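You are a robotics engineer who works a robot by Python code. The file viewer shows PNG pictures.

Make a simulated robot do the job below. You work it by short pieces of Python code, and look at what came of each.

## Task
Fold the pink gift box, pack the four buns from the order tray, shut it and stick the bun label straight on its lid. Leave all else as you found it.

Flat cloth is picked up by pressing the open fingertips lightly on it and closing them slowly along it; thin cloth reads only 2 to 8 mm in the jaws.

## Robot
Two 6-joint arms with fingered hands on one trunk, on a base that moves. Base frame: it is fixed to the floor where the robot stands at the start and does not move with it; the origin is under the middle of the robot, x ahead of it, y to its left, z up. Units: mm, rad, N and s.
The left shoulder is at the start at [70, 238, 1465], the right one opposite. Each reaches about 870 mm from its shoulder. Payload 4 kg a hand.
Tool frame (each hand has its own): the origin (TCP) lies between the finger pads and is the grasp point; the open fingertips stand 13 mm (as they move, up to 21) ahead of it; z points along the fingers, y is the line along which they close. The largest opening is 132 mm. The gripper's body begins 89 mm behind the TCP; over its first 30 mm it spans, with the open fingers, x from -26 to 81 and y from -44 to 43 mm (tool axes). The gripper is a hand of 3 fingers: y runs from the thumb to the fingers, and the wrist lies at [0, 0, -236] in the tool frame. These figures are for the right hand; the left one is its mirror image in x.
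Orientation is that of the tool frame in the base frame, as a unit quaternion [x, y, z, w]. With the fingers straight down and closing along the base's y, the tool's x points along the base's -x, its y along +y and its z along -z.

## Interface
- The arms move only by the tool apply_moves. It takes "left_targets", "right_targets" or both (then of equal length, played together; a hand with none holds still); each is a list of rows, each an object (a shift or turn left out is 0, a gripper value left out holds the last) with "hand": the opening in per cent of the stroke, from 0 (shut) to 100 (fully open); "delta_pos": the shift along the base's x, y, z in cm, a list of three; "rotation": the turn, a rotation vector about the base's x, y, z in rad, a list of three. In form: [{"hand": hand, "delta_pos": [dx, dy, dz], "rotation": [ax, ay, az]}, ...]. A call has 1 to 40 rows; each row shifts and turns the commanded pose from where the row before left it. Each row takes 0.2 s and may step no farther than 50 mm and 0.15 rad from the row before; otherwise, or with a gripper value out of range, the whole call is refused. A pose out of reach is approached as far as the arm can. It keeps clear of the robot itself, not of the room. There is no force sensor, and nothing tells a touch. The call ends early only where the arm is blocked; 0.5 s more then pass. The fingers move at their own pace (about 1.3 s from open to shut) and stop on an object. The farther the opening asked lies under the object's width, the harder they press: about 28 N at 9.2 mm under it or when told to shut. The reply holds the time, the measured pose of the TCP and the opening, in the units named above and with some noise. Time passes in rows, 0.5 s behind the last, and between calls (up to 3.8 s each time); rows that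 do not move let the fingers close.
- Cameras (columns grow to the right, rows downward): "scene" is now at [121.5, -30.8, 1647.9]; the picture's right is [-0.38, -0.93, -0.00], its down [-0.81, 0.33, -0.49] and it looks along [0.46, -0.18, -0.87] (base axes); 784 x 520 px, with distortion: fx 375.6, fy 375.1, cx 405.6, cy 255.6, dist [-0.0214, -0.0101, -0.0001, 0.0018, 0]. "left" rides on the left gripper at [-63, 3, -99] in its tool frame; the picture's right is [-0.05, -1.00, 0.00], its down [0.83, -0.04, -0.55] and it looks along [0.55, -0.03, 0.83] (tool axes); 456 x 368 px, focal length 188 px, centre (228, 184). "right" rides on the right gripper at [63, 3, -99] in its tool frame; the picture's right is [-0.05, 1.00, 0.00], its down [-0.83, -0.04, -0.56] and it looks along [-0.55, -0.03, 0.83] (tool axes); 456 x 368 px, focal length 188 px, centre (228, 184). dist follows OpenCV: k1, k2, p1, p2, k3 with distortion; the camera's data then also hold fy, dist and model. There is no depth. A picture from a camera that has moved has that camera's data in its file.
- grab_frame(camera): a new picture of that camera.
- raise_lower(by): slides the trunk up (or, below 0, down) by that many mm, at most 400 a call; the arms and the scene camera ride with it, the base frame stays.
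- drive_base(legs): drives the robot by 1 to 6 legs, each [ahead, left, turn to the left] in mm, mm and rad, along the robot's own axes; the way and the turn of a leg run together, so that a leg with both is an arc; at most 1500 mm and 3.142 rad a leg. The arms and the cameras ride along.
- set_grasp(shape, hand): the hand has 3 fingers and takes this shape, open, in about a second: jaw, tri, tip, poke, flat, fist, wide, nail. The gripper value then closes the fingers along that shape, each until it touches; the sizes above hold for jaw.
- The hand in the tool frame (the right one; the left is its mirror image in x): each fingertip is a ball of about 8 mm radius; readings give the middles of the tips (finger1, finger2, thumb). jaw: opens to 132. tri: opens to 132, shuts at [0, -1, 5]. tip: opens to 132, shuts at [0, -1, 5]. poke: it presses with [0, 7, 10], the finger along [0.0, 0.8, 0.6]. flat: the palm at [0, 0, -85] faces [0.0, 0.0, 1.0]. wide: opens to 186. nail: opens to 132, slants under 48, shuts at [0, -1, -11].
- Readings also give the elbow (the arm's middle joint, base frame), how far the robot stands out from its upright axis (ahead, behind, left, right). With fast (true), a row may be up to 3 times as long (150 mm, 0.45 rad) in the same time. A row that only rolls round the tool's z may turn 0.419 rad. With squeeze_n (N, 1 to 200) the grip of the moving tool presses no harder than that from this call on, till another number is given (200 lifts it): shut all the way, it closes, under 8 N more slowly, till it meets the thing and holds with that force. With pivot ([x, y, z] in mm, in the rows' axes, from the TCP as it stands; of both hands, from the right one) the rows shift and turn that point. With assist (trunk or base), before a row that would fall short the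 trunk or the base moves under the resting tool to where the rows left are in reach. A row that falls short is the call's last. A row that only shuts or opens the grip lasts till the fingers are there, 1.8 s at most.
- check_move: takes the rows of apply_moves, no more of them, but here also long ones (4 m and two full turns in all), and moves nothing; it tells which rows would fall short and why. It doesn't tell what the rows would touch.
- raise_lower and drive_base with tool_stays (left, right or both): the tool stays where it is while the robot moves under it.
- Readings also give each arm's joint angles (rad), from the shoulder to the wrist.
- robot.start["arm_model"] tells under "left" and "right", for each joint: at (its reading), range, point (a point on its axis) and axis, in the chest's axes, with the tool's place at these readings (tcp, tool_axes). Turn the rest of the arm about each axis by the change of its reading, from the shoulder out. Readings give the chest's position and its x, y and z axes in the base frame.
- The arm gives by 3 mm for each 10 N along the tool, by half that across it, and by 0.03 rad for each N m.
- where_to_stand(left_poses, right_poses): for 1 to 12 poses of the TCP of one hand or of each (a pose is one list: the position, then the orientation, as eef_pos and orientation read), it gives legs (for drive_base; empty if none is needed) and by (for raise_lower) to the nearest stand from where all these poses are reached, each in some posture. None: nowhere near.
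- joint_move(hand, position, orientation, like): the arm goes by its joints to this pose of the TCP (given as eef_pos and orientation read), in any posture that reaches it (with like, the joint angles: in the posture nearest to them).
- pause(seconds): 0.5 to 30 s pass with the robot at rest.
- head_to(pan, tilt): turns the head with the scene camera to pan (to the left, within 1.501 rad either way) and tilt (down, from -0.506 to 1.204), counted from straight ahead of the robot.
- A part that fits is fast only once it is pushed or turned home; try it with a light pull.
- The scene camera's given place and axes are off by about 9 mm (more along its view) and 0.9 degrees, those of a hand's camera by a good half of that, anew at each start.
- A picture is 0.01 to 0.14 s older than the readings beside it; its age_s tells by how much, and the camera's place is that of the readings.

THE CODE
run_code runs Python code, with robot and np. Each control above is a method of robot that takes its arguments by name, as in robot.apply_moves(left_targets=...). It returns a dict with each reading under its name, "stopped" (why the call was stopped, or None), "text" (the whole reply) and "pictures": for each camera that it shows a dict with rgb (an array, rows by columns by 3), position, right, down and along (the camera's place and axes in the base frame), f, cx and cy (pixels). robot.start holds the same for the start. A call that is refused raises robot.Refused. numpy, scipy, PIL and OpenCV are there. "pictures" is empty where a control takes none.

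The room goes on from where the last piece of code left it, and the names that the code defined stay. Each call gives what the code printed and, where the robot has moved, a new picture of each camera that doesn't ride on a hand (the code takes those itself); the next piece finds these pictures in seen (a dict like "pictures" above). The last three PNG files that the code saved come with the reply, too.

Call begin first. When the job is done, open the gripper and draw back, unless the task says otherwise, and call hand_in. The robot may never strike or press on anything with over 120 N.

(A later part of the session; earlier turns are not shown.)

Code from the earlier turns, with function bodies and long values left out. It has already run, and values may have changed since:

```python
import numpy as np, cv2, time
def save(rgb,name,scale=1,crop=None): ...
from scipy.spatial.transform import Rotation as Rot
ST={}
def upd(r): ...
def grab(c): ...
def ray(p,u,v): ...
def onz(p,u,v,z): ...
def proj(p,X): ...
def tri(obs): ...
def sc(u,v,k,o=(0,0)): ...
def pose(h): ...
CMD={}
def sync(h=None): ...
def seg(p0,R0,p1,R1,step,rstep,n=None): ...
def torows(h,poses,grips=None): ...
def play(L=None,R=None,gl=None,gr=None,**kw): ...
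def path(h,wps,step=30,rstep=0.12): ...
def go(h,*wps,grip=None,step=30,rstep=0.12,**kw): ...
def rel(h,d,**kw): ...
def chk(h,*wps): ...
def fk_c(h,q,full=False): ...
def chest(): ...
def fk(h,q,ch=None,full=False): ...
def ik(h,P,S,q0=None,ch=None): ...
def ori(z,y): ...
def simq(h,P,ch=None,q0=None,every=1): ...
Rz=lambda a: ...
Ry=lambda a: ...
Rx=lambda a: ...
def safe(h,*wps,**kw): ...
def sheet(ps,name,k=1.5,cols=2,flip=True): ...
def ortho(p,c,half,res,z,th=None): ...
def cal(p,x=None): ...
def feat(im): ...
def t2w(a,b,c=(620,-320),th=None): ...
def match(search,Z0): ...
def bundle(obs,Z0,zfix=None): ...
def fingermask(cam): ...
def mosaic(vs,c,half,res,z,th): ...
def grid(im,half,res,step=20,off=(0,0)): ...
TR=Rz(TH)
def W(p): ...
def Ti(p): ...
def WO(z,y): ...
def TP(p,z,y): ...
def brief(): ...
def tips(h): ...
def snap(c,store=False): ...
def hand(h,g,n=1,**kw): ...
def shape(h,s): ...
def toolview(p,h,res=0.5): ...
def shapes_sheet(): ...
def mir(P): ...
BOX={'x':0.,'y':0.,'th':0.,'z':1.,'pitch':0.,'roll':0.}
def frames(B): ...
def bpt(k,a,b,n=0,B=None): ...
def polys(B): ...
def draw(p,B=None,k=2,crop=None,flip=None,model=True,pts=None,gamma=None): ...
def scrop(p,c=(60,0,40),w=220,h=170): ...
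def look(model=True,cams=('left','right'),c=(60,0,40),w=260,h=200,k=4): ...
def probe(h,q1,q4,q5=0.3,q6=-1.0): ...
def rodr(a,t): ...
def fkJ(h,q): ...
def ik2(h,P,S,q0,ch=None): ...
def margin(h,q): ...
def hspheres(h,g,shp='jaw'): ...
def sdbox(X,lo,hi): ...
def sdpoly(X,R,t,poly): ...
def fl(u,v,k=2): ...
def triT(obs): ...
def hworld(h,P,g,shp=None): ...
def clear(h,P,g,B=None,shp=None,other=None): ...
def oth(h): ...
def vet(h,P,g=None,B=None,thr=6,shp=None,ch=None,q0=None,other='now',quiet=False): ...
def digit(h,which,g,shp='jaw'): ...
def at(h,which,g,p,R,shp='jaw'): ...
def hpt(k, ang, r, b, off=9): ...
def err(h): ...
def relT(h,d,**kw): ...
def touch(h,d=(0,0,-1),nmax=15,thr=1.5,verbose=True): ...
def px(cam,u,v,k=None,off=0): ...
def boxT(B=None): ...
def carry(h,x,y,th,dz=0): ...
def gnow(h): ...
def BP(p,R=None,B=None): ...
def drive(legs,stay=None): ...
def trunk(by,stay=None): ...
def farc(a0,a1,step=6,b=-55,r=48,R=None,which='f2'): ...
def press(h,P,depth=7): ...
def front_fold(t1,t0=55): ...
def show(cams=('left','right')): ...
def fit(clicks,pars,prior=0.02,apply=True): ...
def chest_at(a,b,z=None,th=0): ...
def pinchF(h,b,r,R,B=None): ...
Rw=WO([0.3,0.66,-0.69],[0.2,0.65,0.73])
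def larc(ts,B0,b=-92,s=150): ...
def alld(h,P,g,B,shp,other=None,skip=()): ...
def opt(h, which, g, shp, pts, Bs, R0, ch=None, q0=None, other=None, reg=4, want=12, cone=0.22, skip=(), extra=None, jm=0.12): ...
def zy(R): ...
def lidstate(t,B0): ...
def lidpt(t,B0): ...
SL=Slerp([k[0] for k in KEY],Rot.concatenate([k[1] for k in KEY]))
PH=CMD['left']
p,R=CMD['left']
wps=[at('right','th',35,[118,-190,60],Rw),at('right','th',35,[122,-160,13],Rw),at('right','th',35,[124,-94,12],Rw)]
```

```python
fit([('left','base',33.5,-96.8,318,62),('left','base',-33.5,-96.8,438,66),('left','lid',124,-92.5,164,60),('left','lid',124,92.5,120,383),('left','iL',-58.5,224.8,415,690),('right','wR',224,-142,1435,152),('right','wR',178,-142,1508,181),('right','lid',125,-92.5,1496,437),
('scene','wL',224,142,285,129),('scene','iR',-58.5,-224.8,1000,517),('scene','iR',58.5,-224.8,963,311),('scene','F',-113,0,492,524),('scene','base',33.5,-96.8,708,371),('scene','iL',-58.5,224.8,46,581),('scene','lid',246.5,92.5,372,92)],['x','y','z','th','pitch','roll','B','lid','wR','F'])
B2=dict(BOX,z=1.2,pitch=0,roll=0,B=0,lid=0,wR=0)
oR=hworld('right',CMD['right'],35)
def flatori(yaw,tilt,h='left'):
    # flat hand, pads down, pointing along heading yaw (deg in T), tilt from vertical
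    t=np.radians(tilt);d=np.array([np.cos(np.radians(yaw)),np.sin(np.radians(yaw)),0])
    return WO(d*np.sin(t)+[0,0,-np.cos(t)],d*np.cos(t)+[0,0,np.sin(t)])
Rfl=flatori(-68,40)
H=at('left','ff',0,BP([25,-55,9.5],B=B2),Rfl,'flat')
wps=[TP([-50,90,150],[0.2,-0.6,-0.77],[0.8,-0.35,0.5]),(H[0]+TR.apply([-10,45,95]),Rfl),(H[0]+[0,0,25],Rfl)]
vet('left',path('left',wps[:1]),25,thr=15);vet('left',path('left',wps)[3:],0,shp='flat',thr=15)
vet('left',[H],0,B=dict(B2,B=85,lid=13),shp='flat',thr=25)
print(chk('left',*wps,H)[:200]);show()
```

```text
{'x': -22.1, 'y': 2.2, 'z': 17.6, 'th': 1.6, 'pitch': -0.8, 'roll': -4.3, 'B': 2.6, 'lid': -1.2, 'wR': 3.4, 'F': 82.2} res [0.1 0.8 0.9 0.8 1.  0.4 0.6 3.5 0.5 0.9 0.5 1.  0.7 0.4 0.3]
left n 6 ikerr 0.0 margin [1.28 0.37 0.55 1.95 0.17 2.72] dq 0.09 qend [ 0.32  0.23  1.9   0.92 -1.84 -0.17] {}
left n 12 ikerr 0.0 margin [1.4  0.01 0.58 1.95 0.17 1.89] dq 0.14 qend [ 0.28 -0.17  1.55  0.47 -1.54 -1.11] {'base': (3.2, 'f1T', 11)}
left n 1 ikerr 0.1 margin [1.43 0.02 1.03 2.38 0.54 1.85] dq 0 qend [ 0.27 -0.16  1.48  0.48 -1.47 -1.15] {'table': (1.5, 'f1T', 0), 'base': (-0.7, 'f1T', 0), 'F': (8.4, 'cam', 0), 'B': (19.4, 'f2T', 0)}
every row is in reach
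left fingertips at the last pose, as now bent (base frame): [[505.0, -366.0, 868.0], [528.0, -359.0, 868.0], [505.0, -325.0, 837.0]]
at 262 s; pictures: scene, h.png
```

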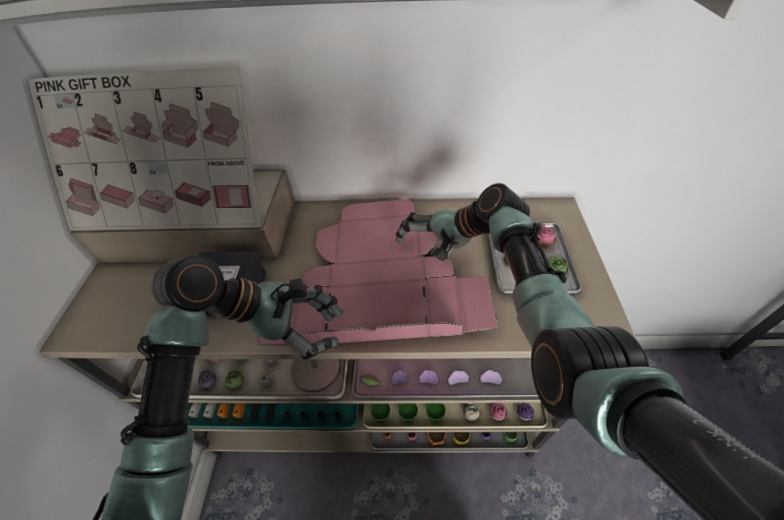

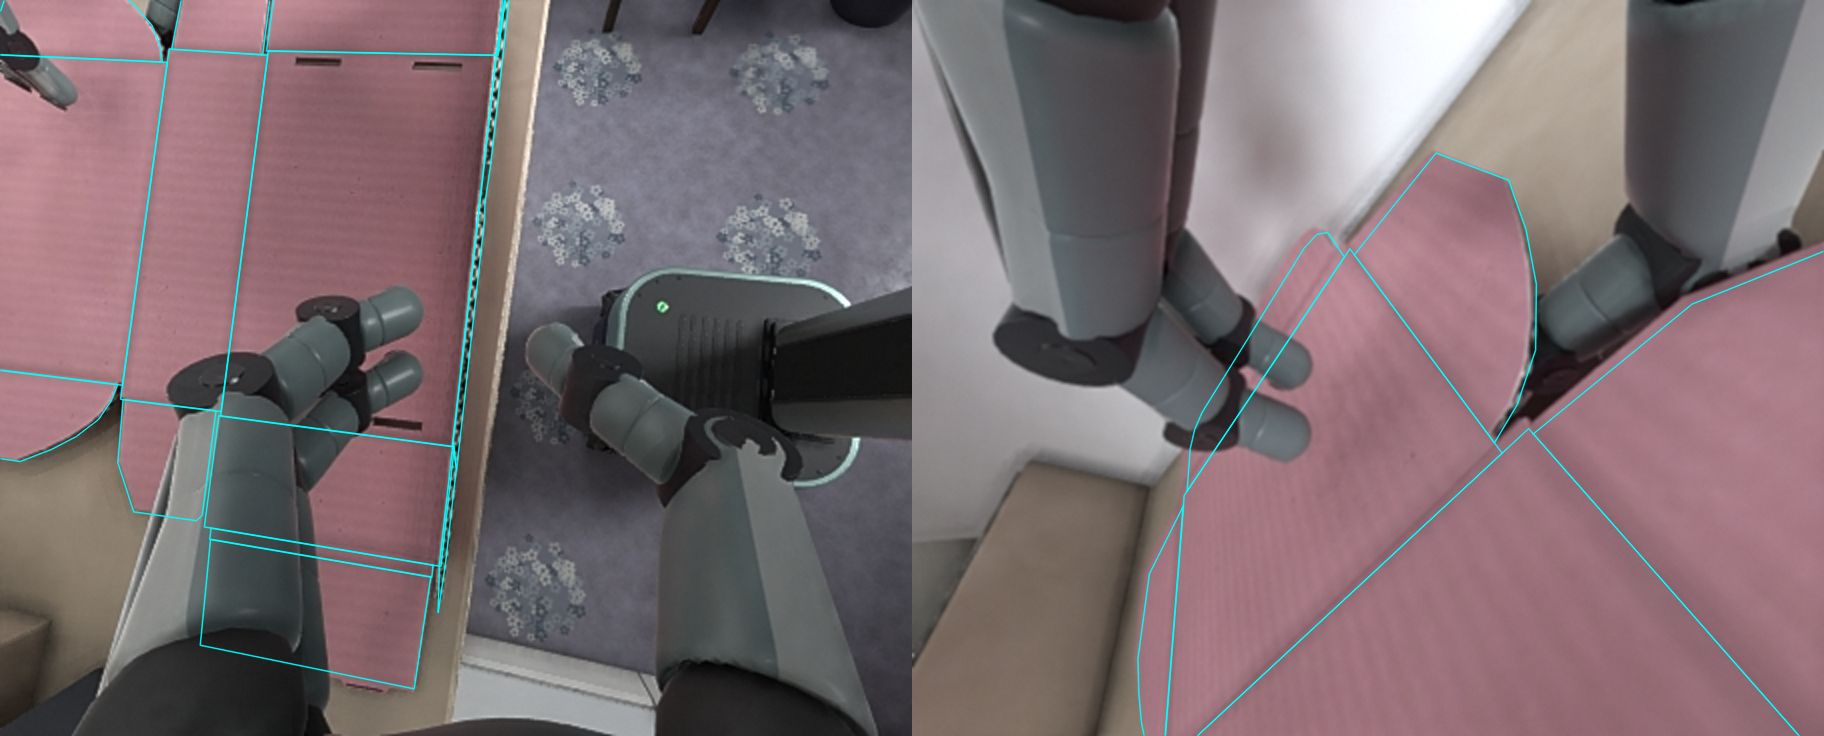

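```python
ok=safe('left',wps[0]);hand('left',100,squeeze_n=200);shape('left','flat');print(ST['left_fingertips'])
ok=ok and safe('left',wps[1],wps[2])
go('left',(H[0]+[0,0,1],Rfl),step=5)
go('left',(H[0]+[0,0,-7],Rfl),step=2);hand('left',None,2)
print(err('left'),tips('left').round(1),ST['left_fingertips'])
BOX.update(B2);BOX.update(B=13)
look(c=(20,0,20))
```

```text
[[-11.4, 24.3, 14.8], [11.9, 24.1, 15.9], [-0.1, 22.4, 1.8]]
[ 3.37 -1.31  6.56] [[ -3.4 -59.    9.3]
 [ 18.2 -47.8   8.7]
 [  3.8 -43.2  18.5]] [[-12.4, 25.0, 16.8], [11.8, 22.8, 15.9], [0.3, 21.9, 2.1]]
at 273 s; pictures: scene, s.png, h.png
```

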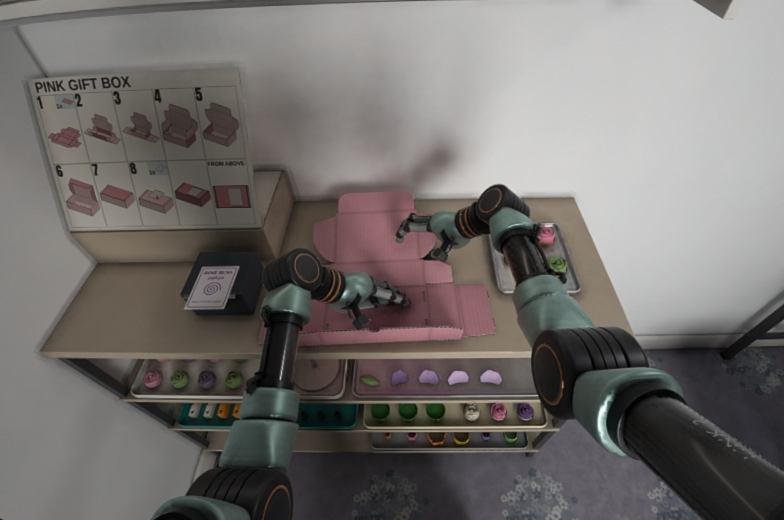

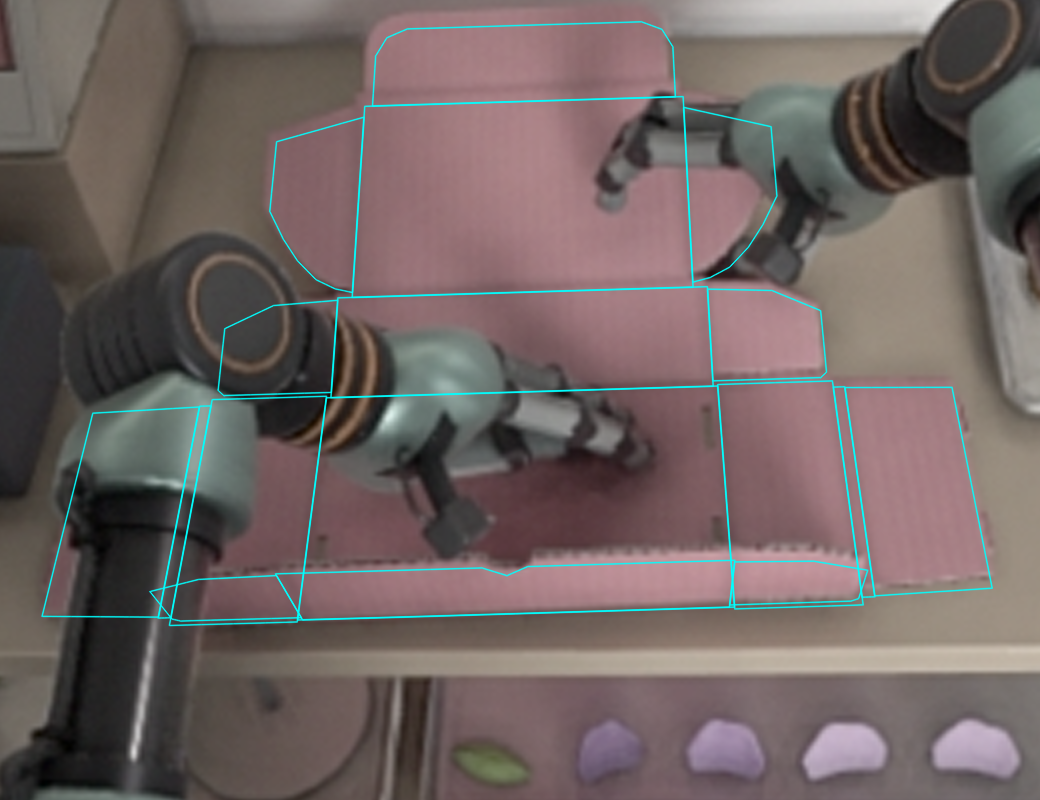

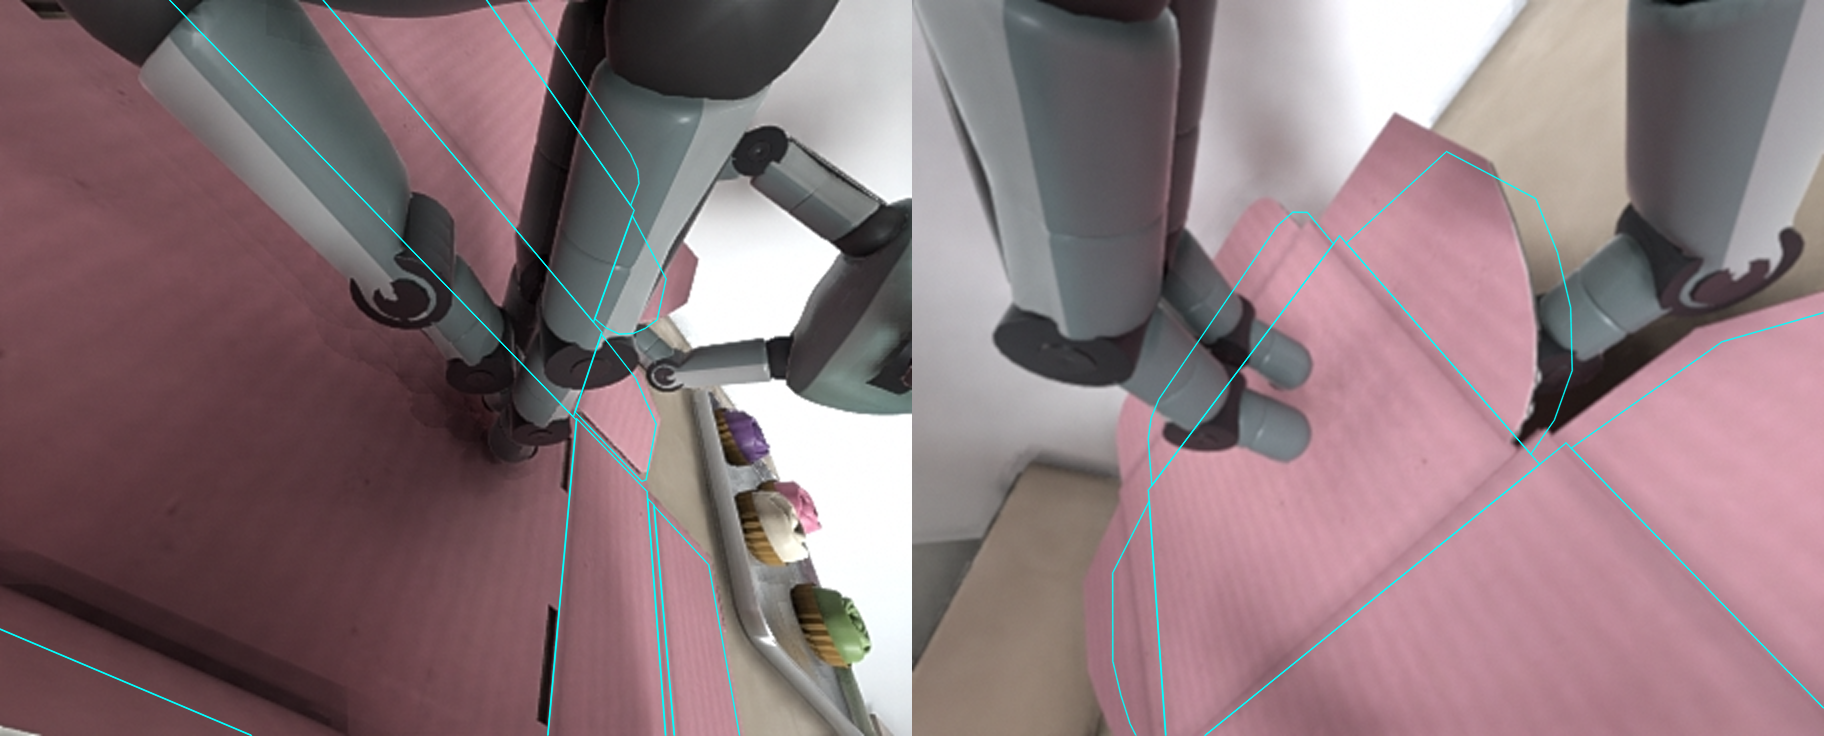

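```python
B2.update(x=-20.5,y=2,th=1.8)
def lidstate(t,B0): return dict(B0,B=t,lid=min(t/42,1)*7,wR=min(t/42,1)*8)
def lidpt(t,B0,b=-92):
    p=bpt('lid',152,b,-9,lidstate(t,B0));p[2]=max(p[2],12);return p
def lidarc(t0,t1):
    ts=np.linspace(t0,t1,int(np.ceil(abs(t1-t0)/3))+1);return [at('right','th',35,lidpt(t,B2),Rz(np.radians(1.8))*SL(min(t,85))) for t in ts],[lidstate(t,B2) for t in ts]
P,Bs=lidarc(12,88);vet('right',P,35,B=Bs,thr=12);print(chk('right',*P[:40])[:100])
P,Bs=lidarc(12,50);play(R=P);BOX.update(Bs[-1]);brief();look(c=(20,0,60),h=220)
```

```text
right n 27 ikerr 18.7 margin [ 1.51  0.18 -0.1   1.35  0.69  0.19] dq 0.22 qend [ 0.36  0.02  1.17  1.51 -1.31 -2.8 ] {'table': (4.0, 'thT', 0), 'lid': (-1.7, 'thD', 0), 'wR': (-9.5, 'thM', 2)}
every row is in reach
right fingertips at the last pose, as now bent (base frame): [[507.0, -386.0, 
l [ -2.7 -28.5   7.4] z [ 0.26 -0.61 -0.75] y [ 0.27 -0.7   0.66] w 0.0 err [ 3.7 -3.2  8.3] 0.026 j [ 0.27 -0.15  1.49  0.51 -1.45 -1.16]
r [ 87.2 -80.9  89.2] z [ 0.23  0.94 -0.25] y [-0.63  0.33  0.7 ] w 45.9 err [ 0.2 -1.8  0.1] 0.007 j [ 0.63  0.    0.83  1.34 -1.31 -2.38]
at 276 s; pictures: scene, s.png, h.png
```

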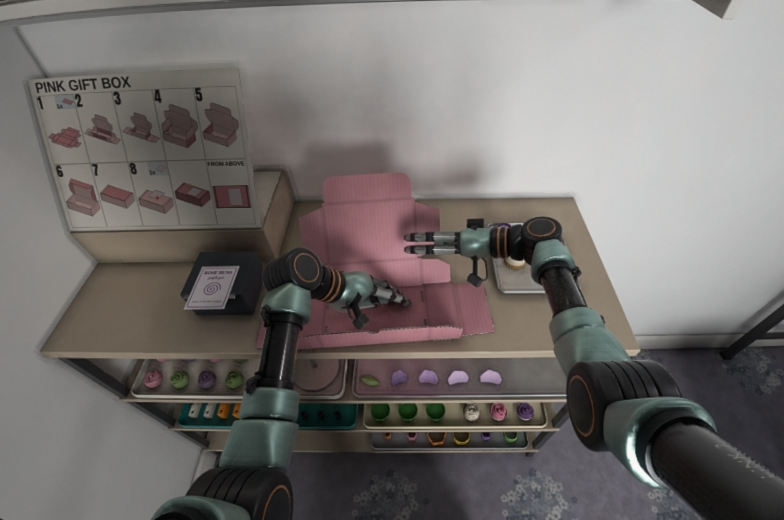

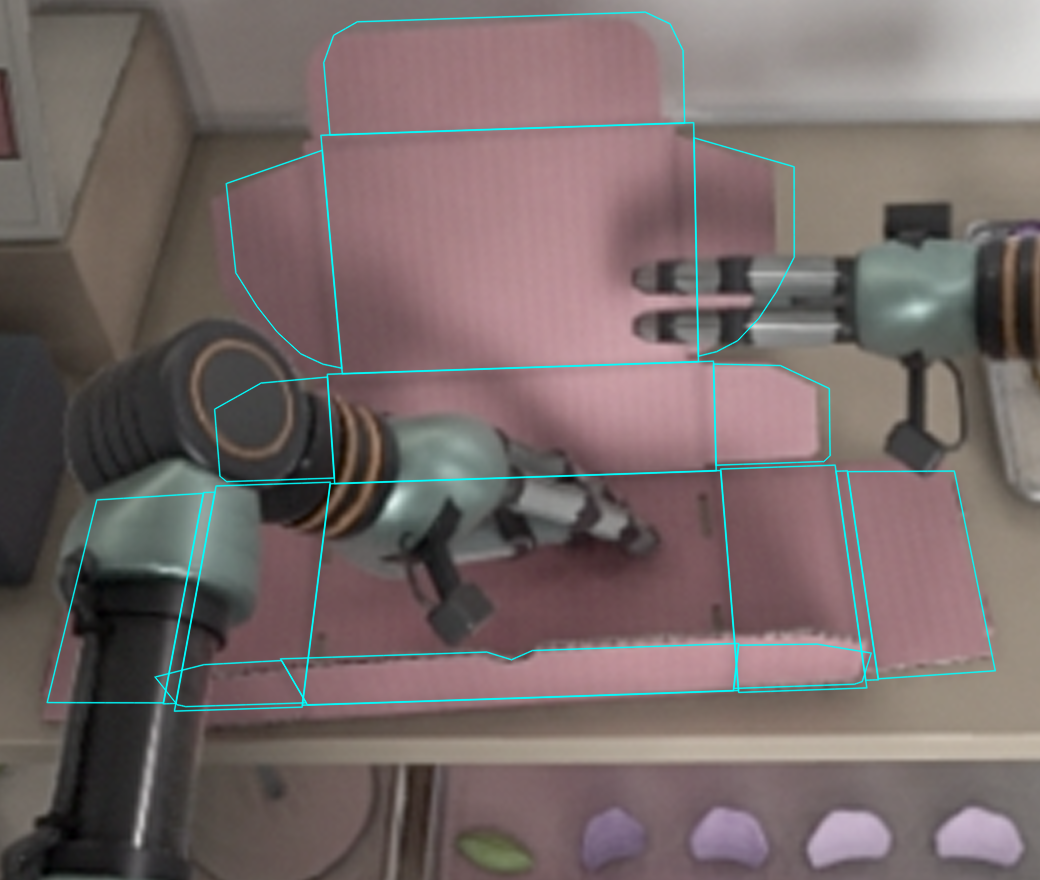

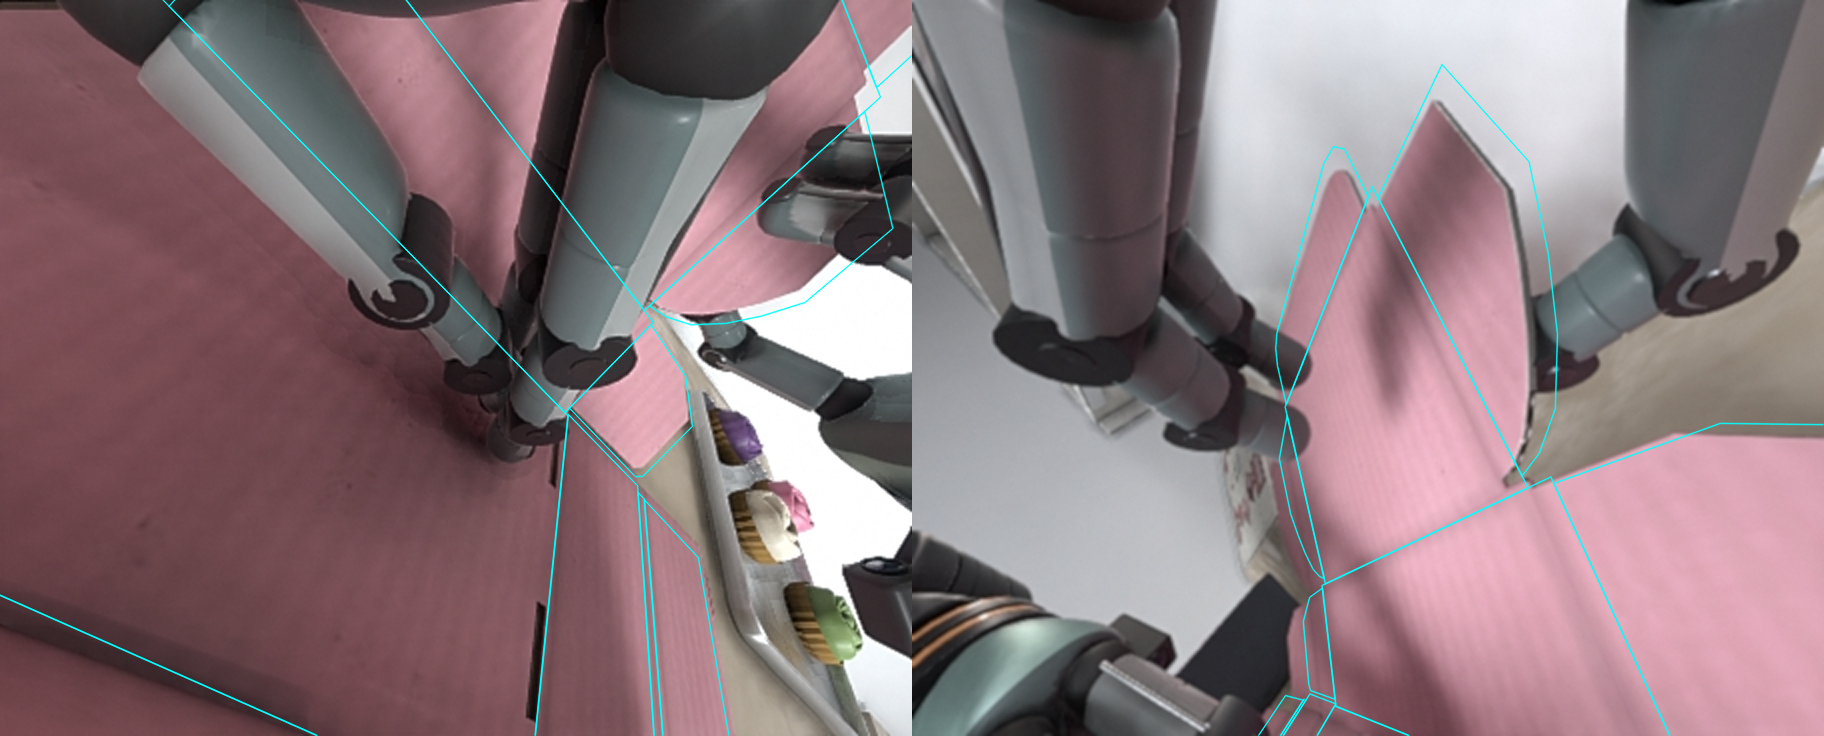

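```python
fit([('right','wR',224,-142,1436,102),('right','wR',178,-142,1506,186),('right','lid',125,-92.5,1508,483),('right','lid',246.5,-92.5,1372,205),
('scene','wL',224,142,212,200),('scene','iR',-58.5,-224.8,990,660),('scene','F',-113,0,512,657),('scene','base',33.5,-96.8,705,516),('scene','iL',-58.5,224.8,44,718),('scene','lid',246.5,92.5,303,145),('scene','eBR',70,-160.3,820,452)],['x','y','z','th','roll','B','lid','wR'])
B2.update(x=BOX['x'],y=BOX['y'],th=BOX['th'])
def lidarc(t0,t1):
    ts=np.linspace(t0,t1,int(np.ceil(abs(t1-t0)/3))+1);return [at('right','th',35,lidpt(t,B2,-88),Rz(np.radians(B2['th']))*SL(min(t,85))) for t in ts],[lidstate(t,B2) for t in ts]
P,Bs=lidarc(52,90);vet('right',P,35,B=Bs,thr=12)
t=chk('right',*P);print(t[:100])
if t.startswith('every'):
    play(R=P);BOX.update(Bs[-1]);brief();look(c=(20,0,80),h=220)
```

```text
{'x': -20.2, 'y': 4.2, 'z': -1.6, 'th': 3.3, 'roll': -0.8, 'B': 53.3, 'lid': 1.6, 'wR': 9.2} res [2.6 1.2 0.4 0.7 1.3 0.5 1.3 0.3 0.7 0.4 0.7]
right n 14 ikerr 0.2 margin [1.54 0.18 0.42 1.36 0.68 0.18] dq 0.06 qend [ 0.39  0.01  1.13  1.5  -1.33 -2.81] {'lid': (-0.3, 'thD', 1), 'wR': (-0.3, 'thD', 1)}
every row is in reach
right fingertips at the last pose, as now bent (base frame): [[507.0, -379.0, 
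l [ -2.9 -28.3   7.5] z [ 0.26 -0.61 -0.75] y [ 0.27 -0.7   0.66] w 0.0 err [ 3.5 -3.   8.4] 0.026 j [ 0.27 -0.15  1.48  0.51 -1.45 -1.16]
r [ 24.1 -76.2 103.3] z [ 0.24  0.97 -0.09] y [-0.9   0.25  0.35] w 46.0 err [-0.7 -0.6  1.7] 0.002 j [ 0.38  0.    1.15  1.49 -1.33 -2.8 ]
at 279 s; pictures: scene, s.png, h.png
```

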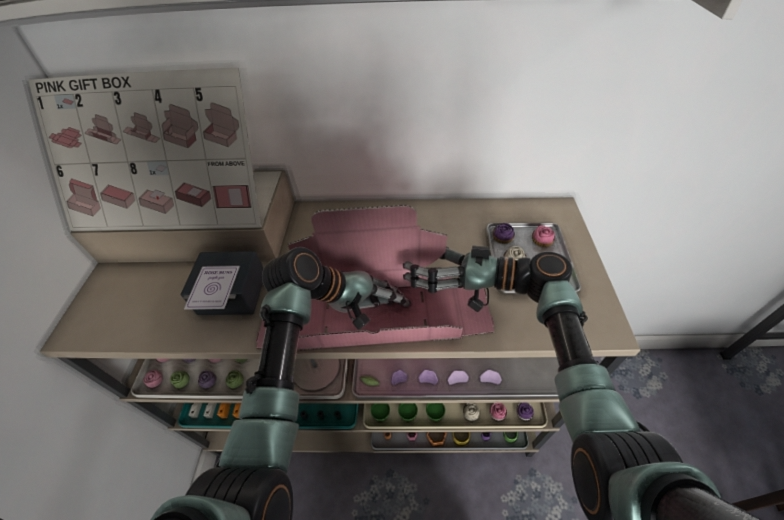

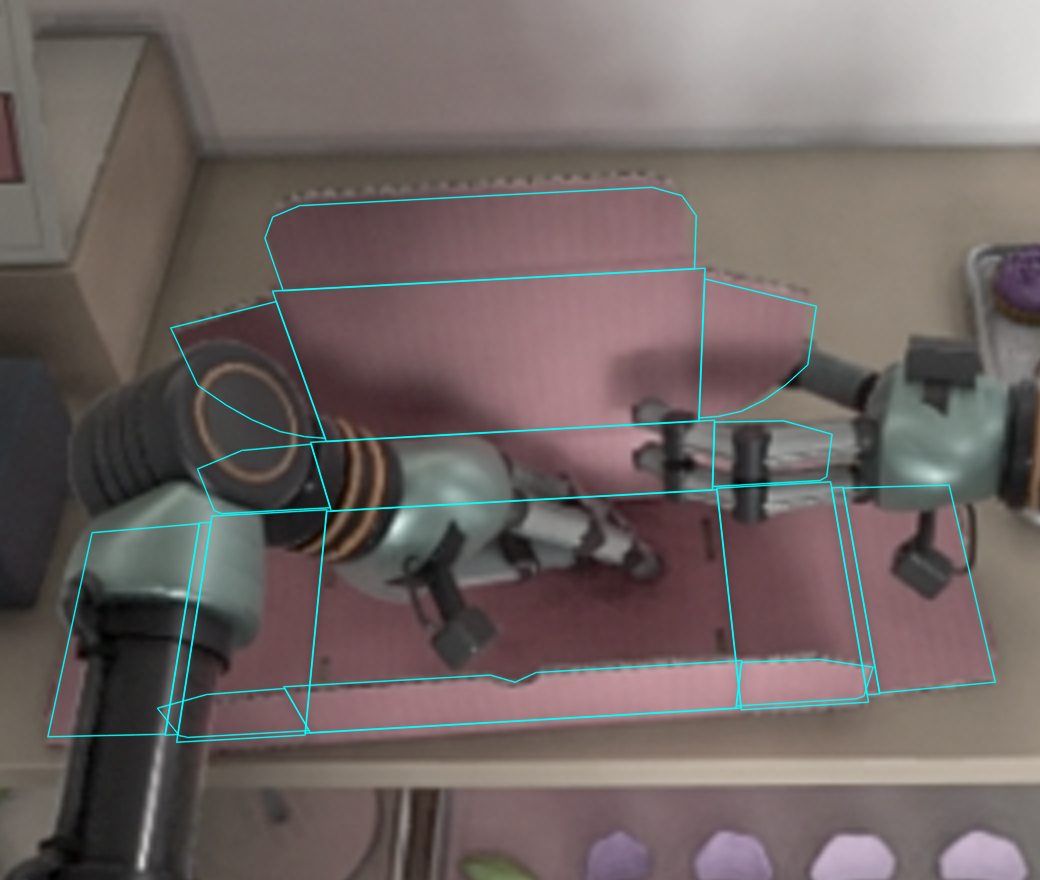

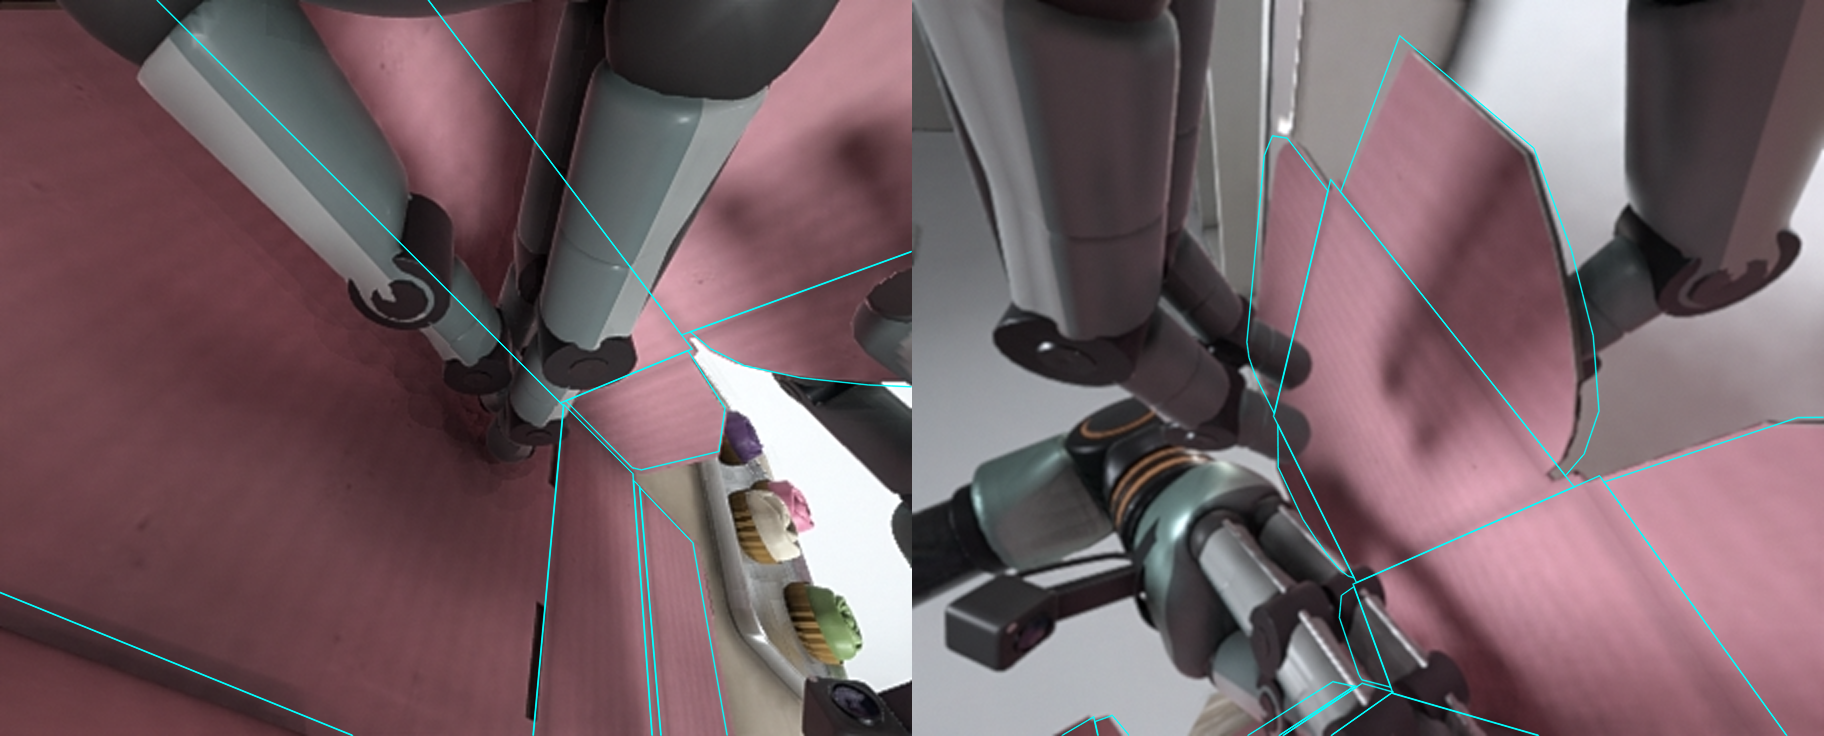

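```python
P,Bs=lidarc(90,46);play(R=P[1:]);BOX.update(B=52,lid=0,wR=3,z=1.2,roll=0)
relT('left',[-5,15,30]);safe('left',TP([-40,110,170],[0.15,-0.4,-0.9],[-0.1,-0.9,0.4]))
shape('left','wide');shape('left','jaw')
look(c=(20,0,60),h=220,model=False)
```

```text
NOT REACH left left hand would fall short: row 1 (row 1: joint 5 at its end (1 is at the shoulder); short by 36.0 mm and 0.105 rad; the last pose is in reach with the trunk moved by 50.0 mm; with assist the robot looks for a place from which the rows are in reach)
left fingertips at the last pose, as now bent (base frame): [[475.0, -232.0, 1014.0], [500.0, -224.0, 1015.0], [485.0, -225.0, 1029.0]]
at 286 s; pictures: scene, s.png, h.png
```

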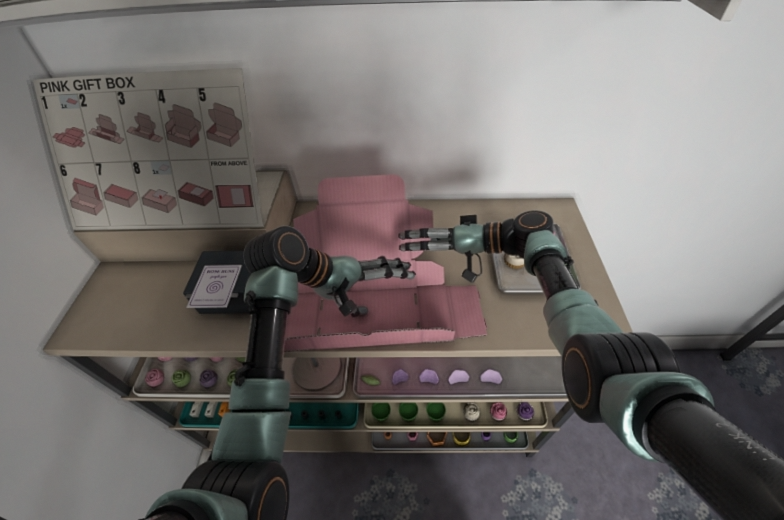

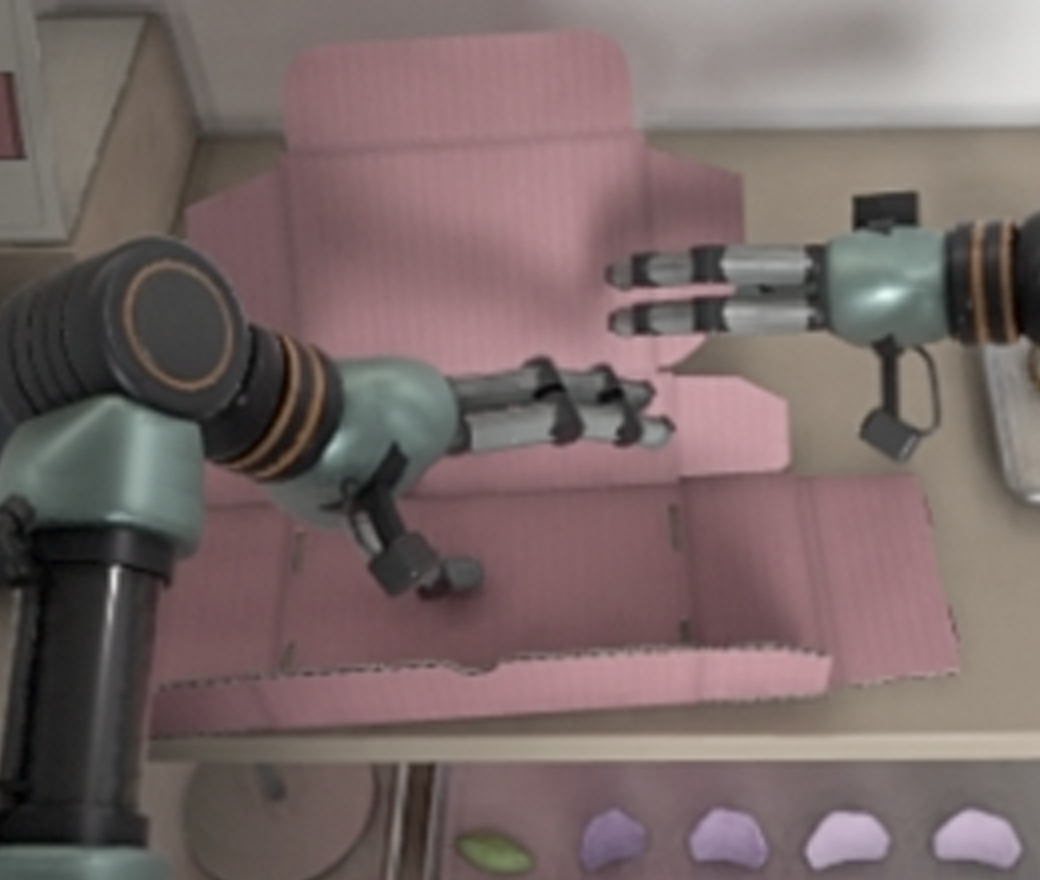

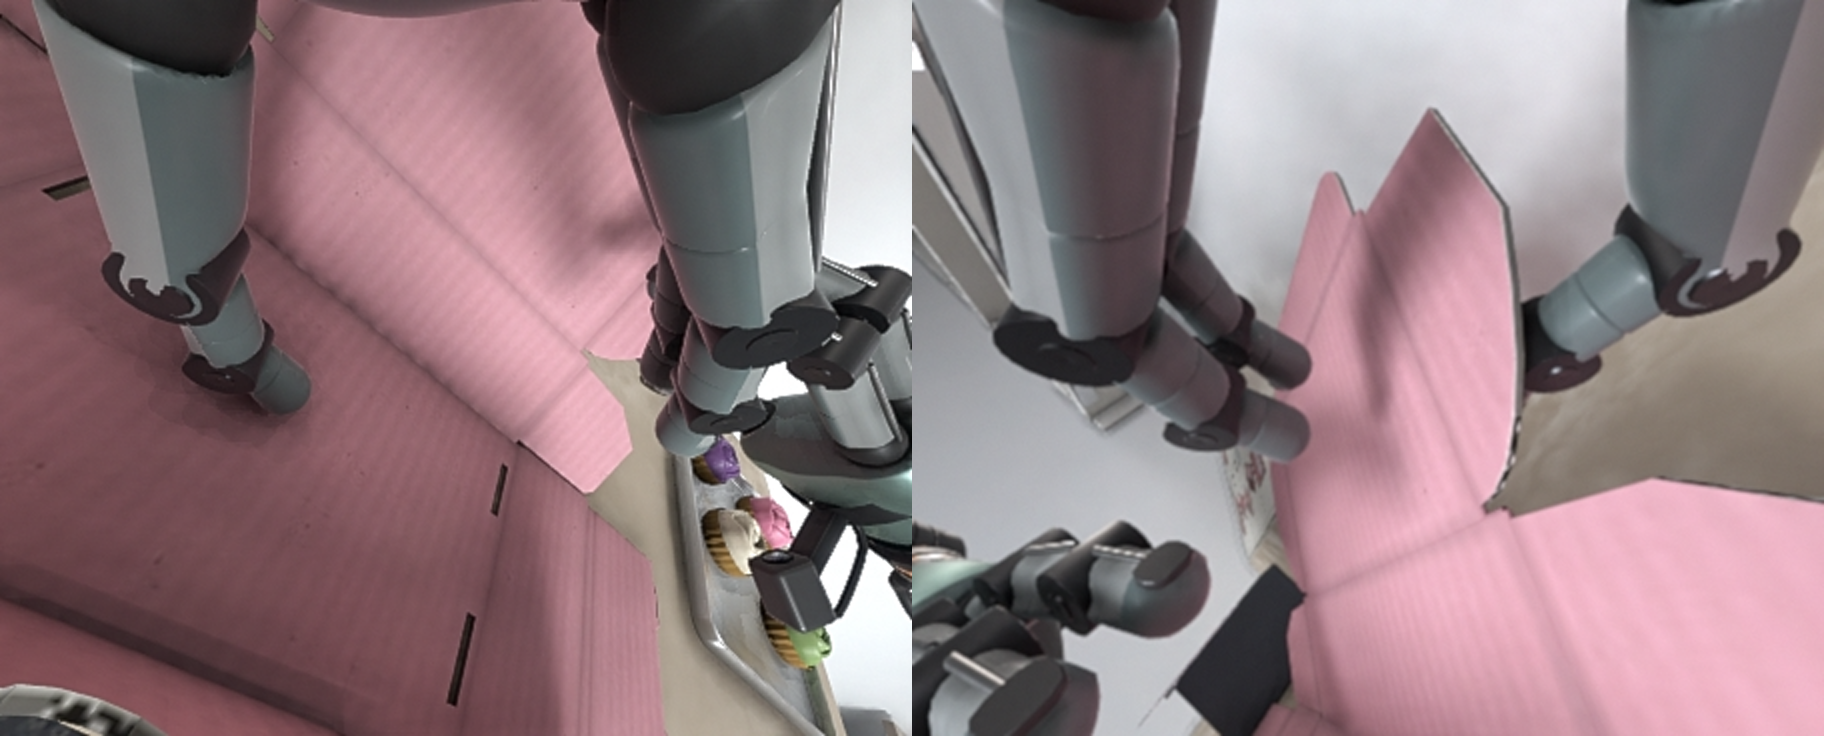

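```python
brief();print(tips('left').round(1),ST['left_fingertips'],Ti(ST['chest position']),ST['robot x, y, heading'])
class Fail(Exception): pass
def safe(h,*wps,**kw):
    t=chk(h,*wps)
    if not t.startswith('every'): raise Fail(h+' '+t[:400])
    if not go(h,*wps,**kw): raise Fail('stopped')
    return True
safe('left',CMD['left'][0]+TR.apply([0,10,45]))
upd(robot.pause(seconds=1));brief();print(ST['left_fingertips'],Ti(ST['chest position']),ST['robot x, y, heading'])
```

```text
l [-10.8  -4.5  51.4] z [ 0.24 -0.57 -0.79] y [ 0.29 -0.73  0.62] w 128.9 err [ 0.6  5.8 22.3] 0.036 j [ 0.29 -0.14  1.61  0.47 -1.61 -1.08]
r [ 91.  -67.1  88.1] z [ 0.19  0.95 -0.26] y [-0.6   0.32  0.73] w 46.2 err [-3.9  2.7  2.4] 0.007 j [ 0.73 -0.02  0.65  1.33 -1.32 -2.41]
[[  2.  -66.7  93.8]
 [ 22.9 -57.9  93.8]
 [-23.3  28.9  13.4]] [[-11.3, 75.3, 5.0], [11.4, 75.0, 5.1], [0.7, -51.5, 7.9]] [-565.7   -65.52  454.3 ] [-45.0, -333.3, -0.084]
l [-7.7 -1.3 74.1] z [ 0.24 -0.6  -0.77] y [ 0.29 -0.71  0.64] w 131.5 err [ 3.7 -0.9 -0. ] 0.002 j [ 0.3  -0.1   1.68  0.54 -1.66 -1.04]
r [ 96.2 -69.4  85.8] z [ 0.19  0.95 -0.26] y [-0.6   0.32  0.74] w 46.2 err [1.4 0.4 0.1] 0.003 j [ 0.72 -0.02  0.68  1.33 -1.32 -2.4 ]
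[[-12.2, 73.7, 6.1], [11.9, 74.3, 4.3], [0.1, -75.1, 3.9]] [-558.89  -68.62  455.6 ] [-44.9, -333.8, -0.085]
at 289 s; pictures: scene
```

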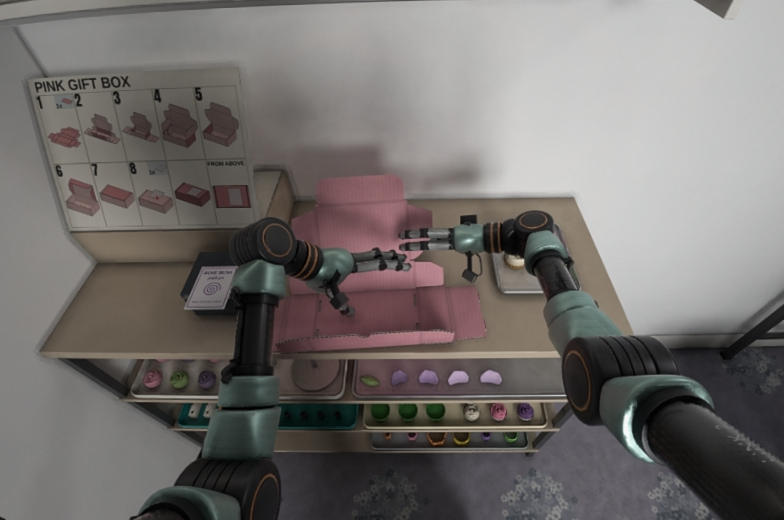

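```python
safe('left',TP([-30,110,130],[0.2,-0.5,-0.85],[0.1,-0.85,0.5]))
look(c=(20,0,60),h=220,model=False)
```

```text
at 291 s; pictures: scene, s.png, h.png
```

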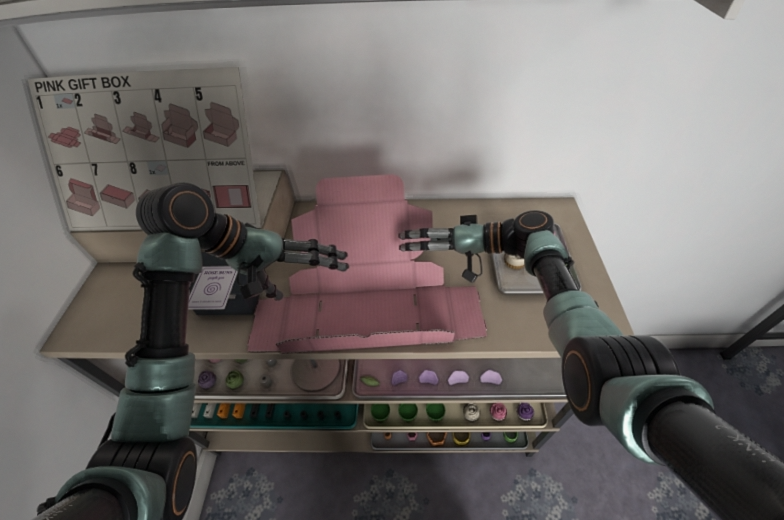

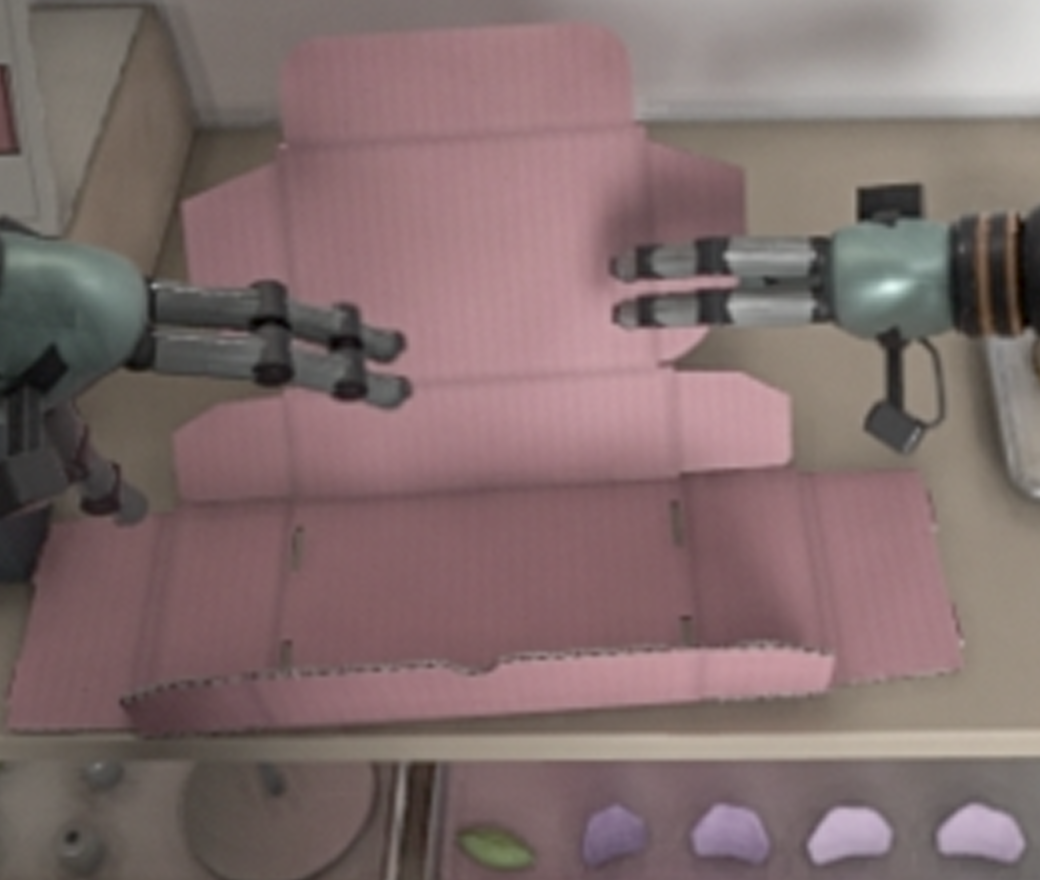

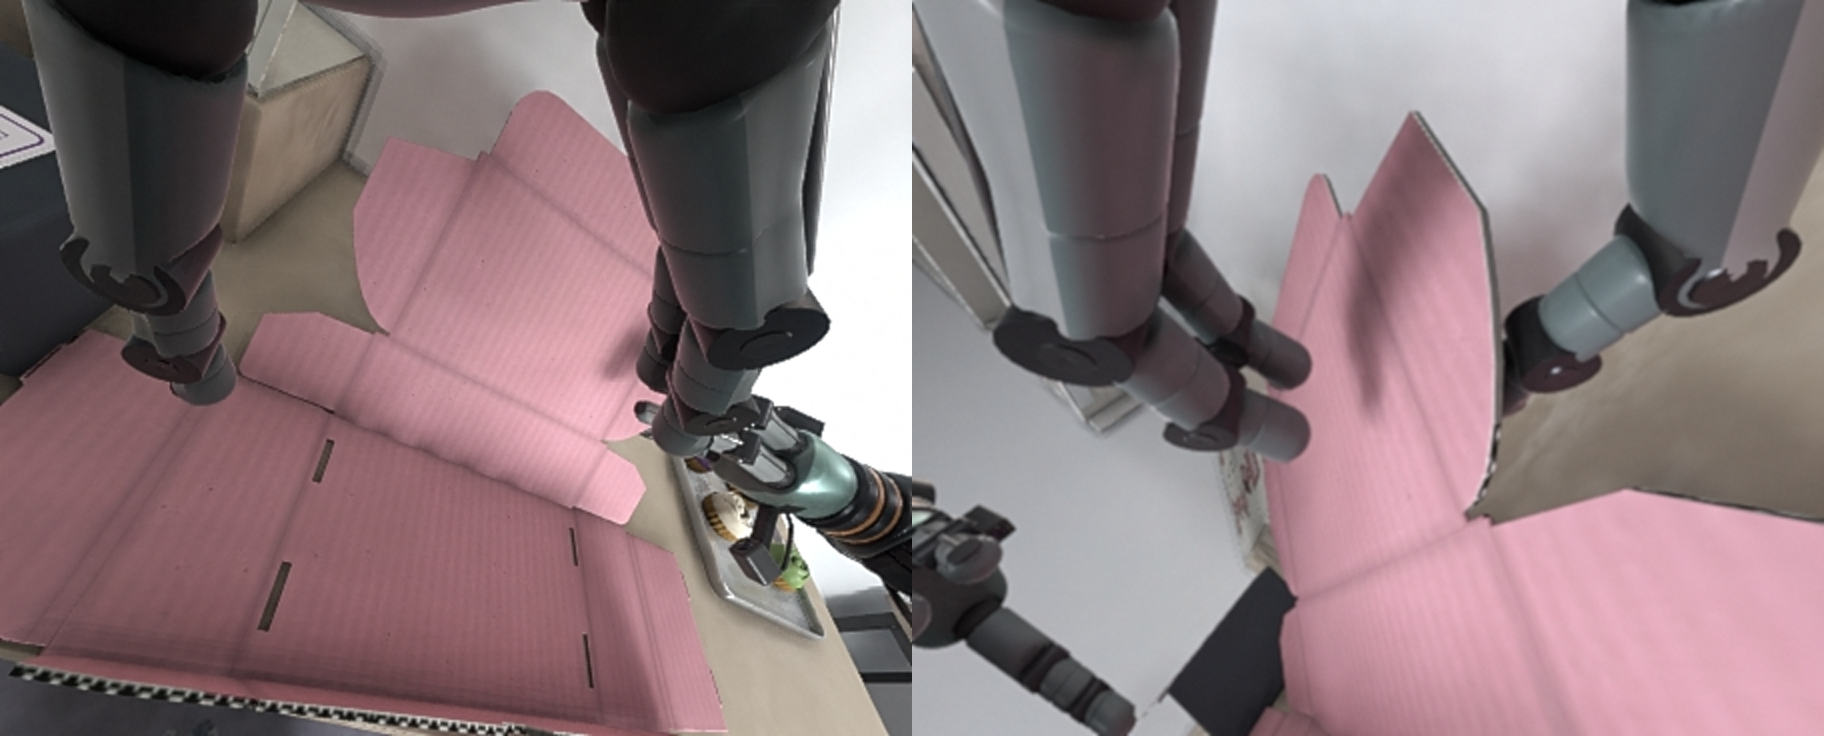

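```python
fit([('left','base',33.5,96.8,323,461),('left','base',-33.5,96.8,275,596),('left','base',33.5,-96.8,574,547),('left','base',-33.5,-96.8,589,660),('left','wL',224,142,387,138),('left','wL',178,142,354,213),('left','lid',124,92.5,387,333),('left','eBL',106,160.3,264,314),('left','eBR',106,-160.3,645,489),('left','lid',246.5,92.5,482,152),('left','iR',-58.5,-224.8,726,731),
('right','wR',224,-142,1414,112),('right','wR',178,-142,1485,212),('right','lid',125,-92.5,1470,516),
('scene','wL',224,142,182,203),('scene','iR',-58.5,-224.8,963,667),('scene','F',-113,0,473,671),('scene','iL',-58.5,224.8,9,729),('scene','eFL',-106,160.3,124,702),('scene','eFR',-106,-160.3,833,655)],['x','y','th','B','lid','wR','F','eBR'])
show();print([bpt('iL',a,227).round() for a in(-58,58)])
```

```text
{'x': -29.3, 'y': 18.7, 'th': 4.1, 'B': 50.4, 'lid': 0.7, 'wR': 5.5, 'F': 83.5, 'eBR': -0.0} res [0.5 0.4 0.8 1.1 1.5 2.  1.  2.  2.  1.2 0.5 1.9 1.  0.9 1.5 0.7 1.8 1.  1.4 2.2]
[array([-103.,  241.,    1.]), array([ 12., 249.,   1.])]
at 291 s; pictures: h.png
```

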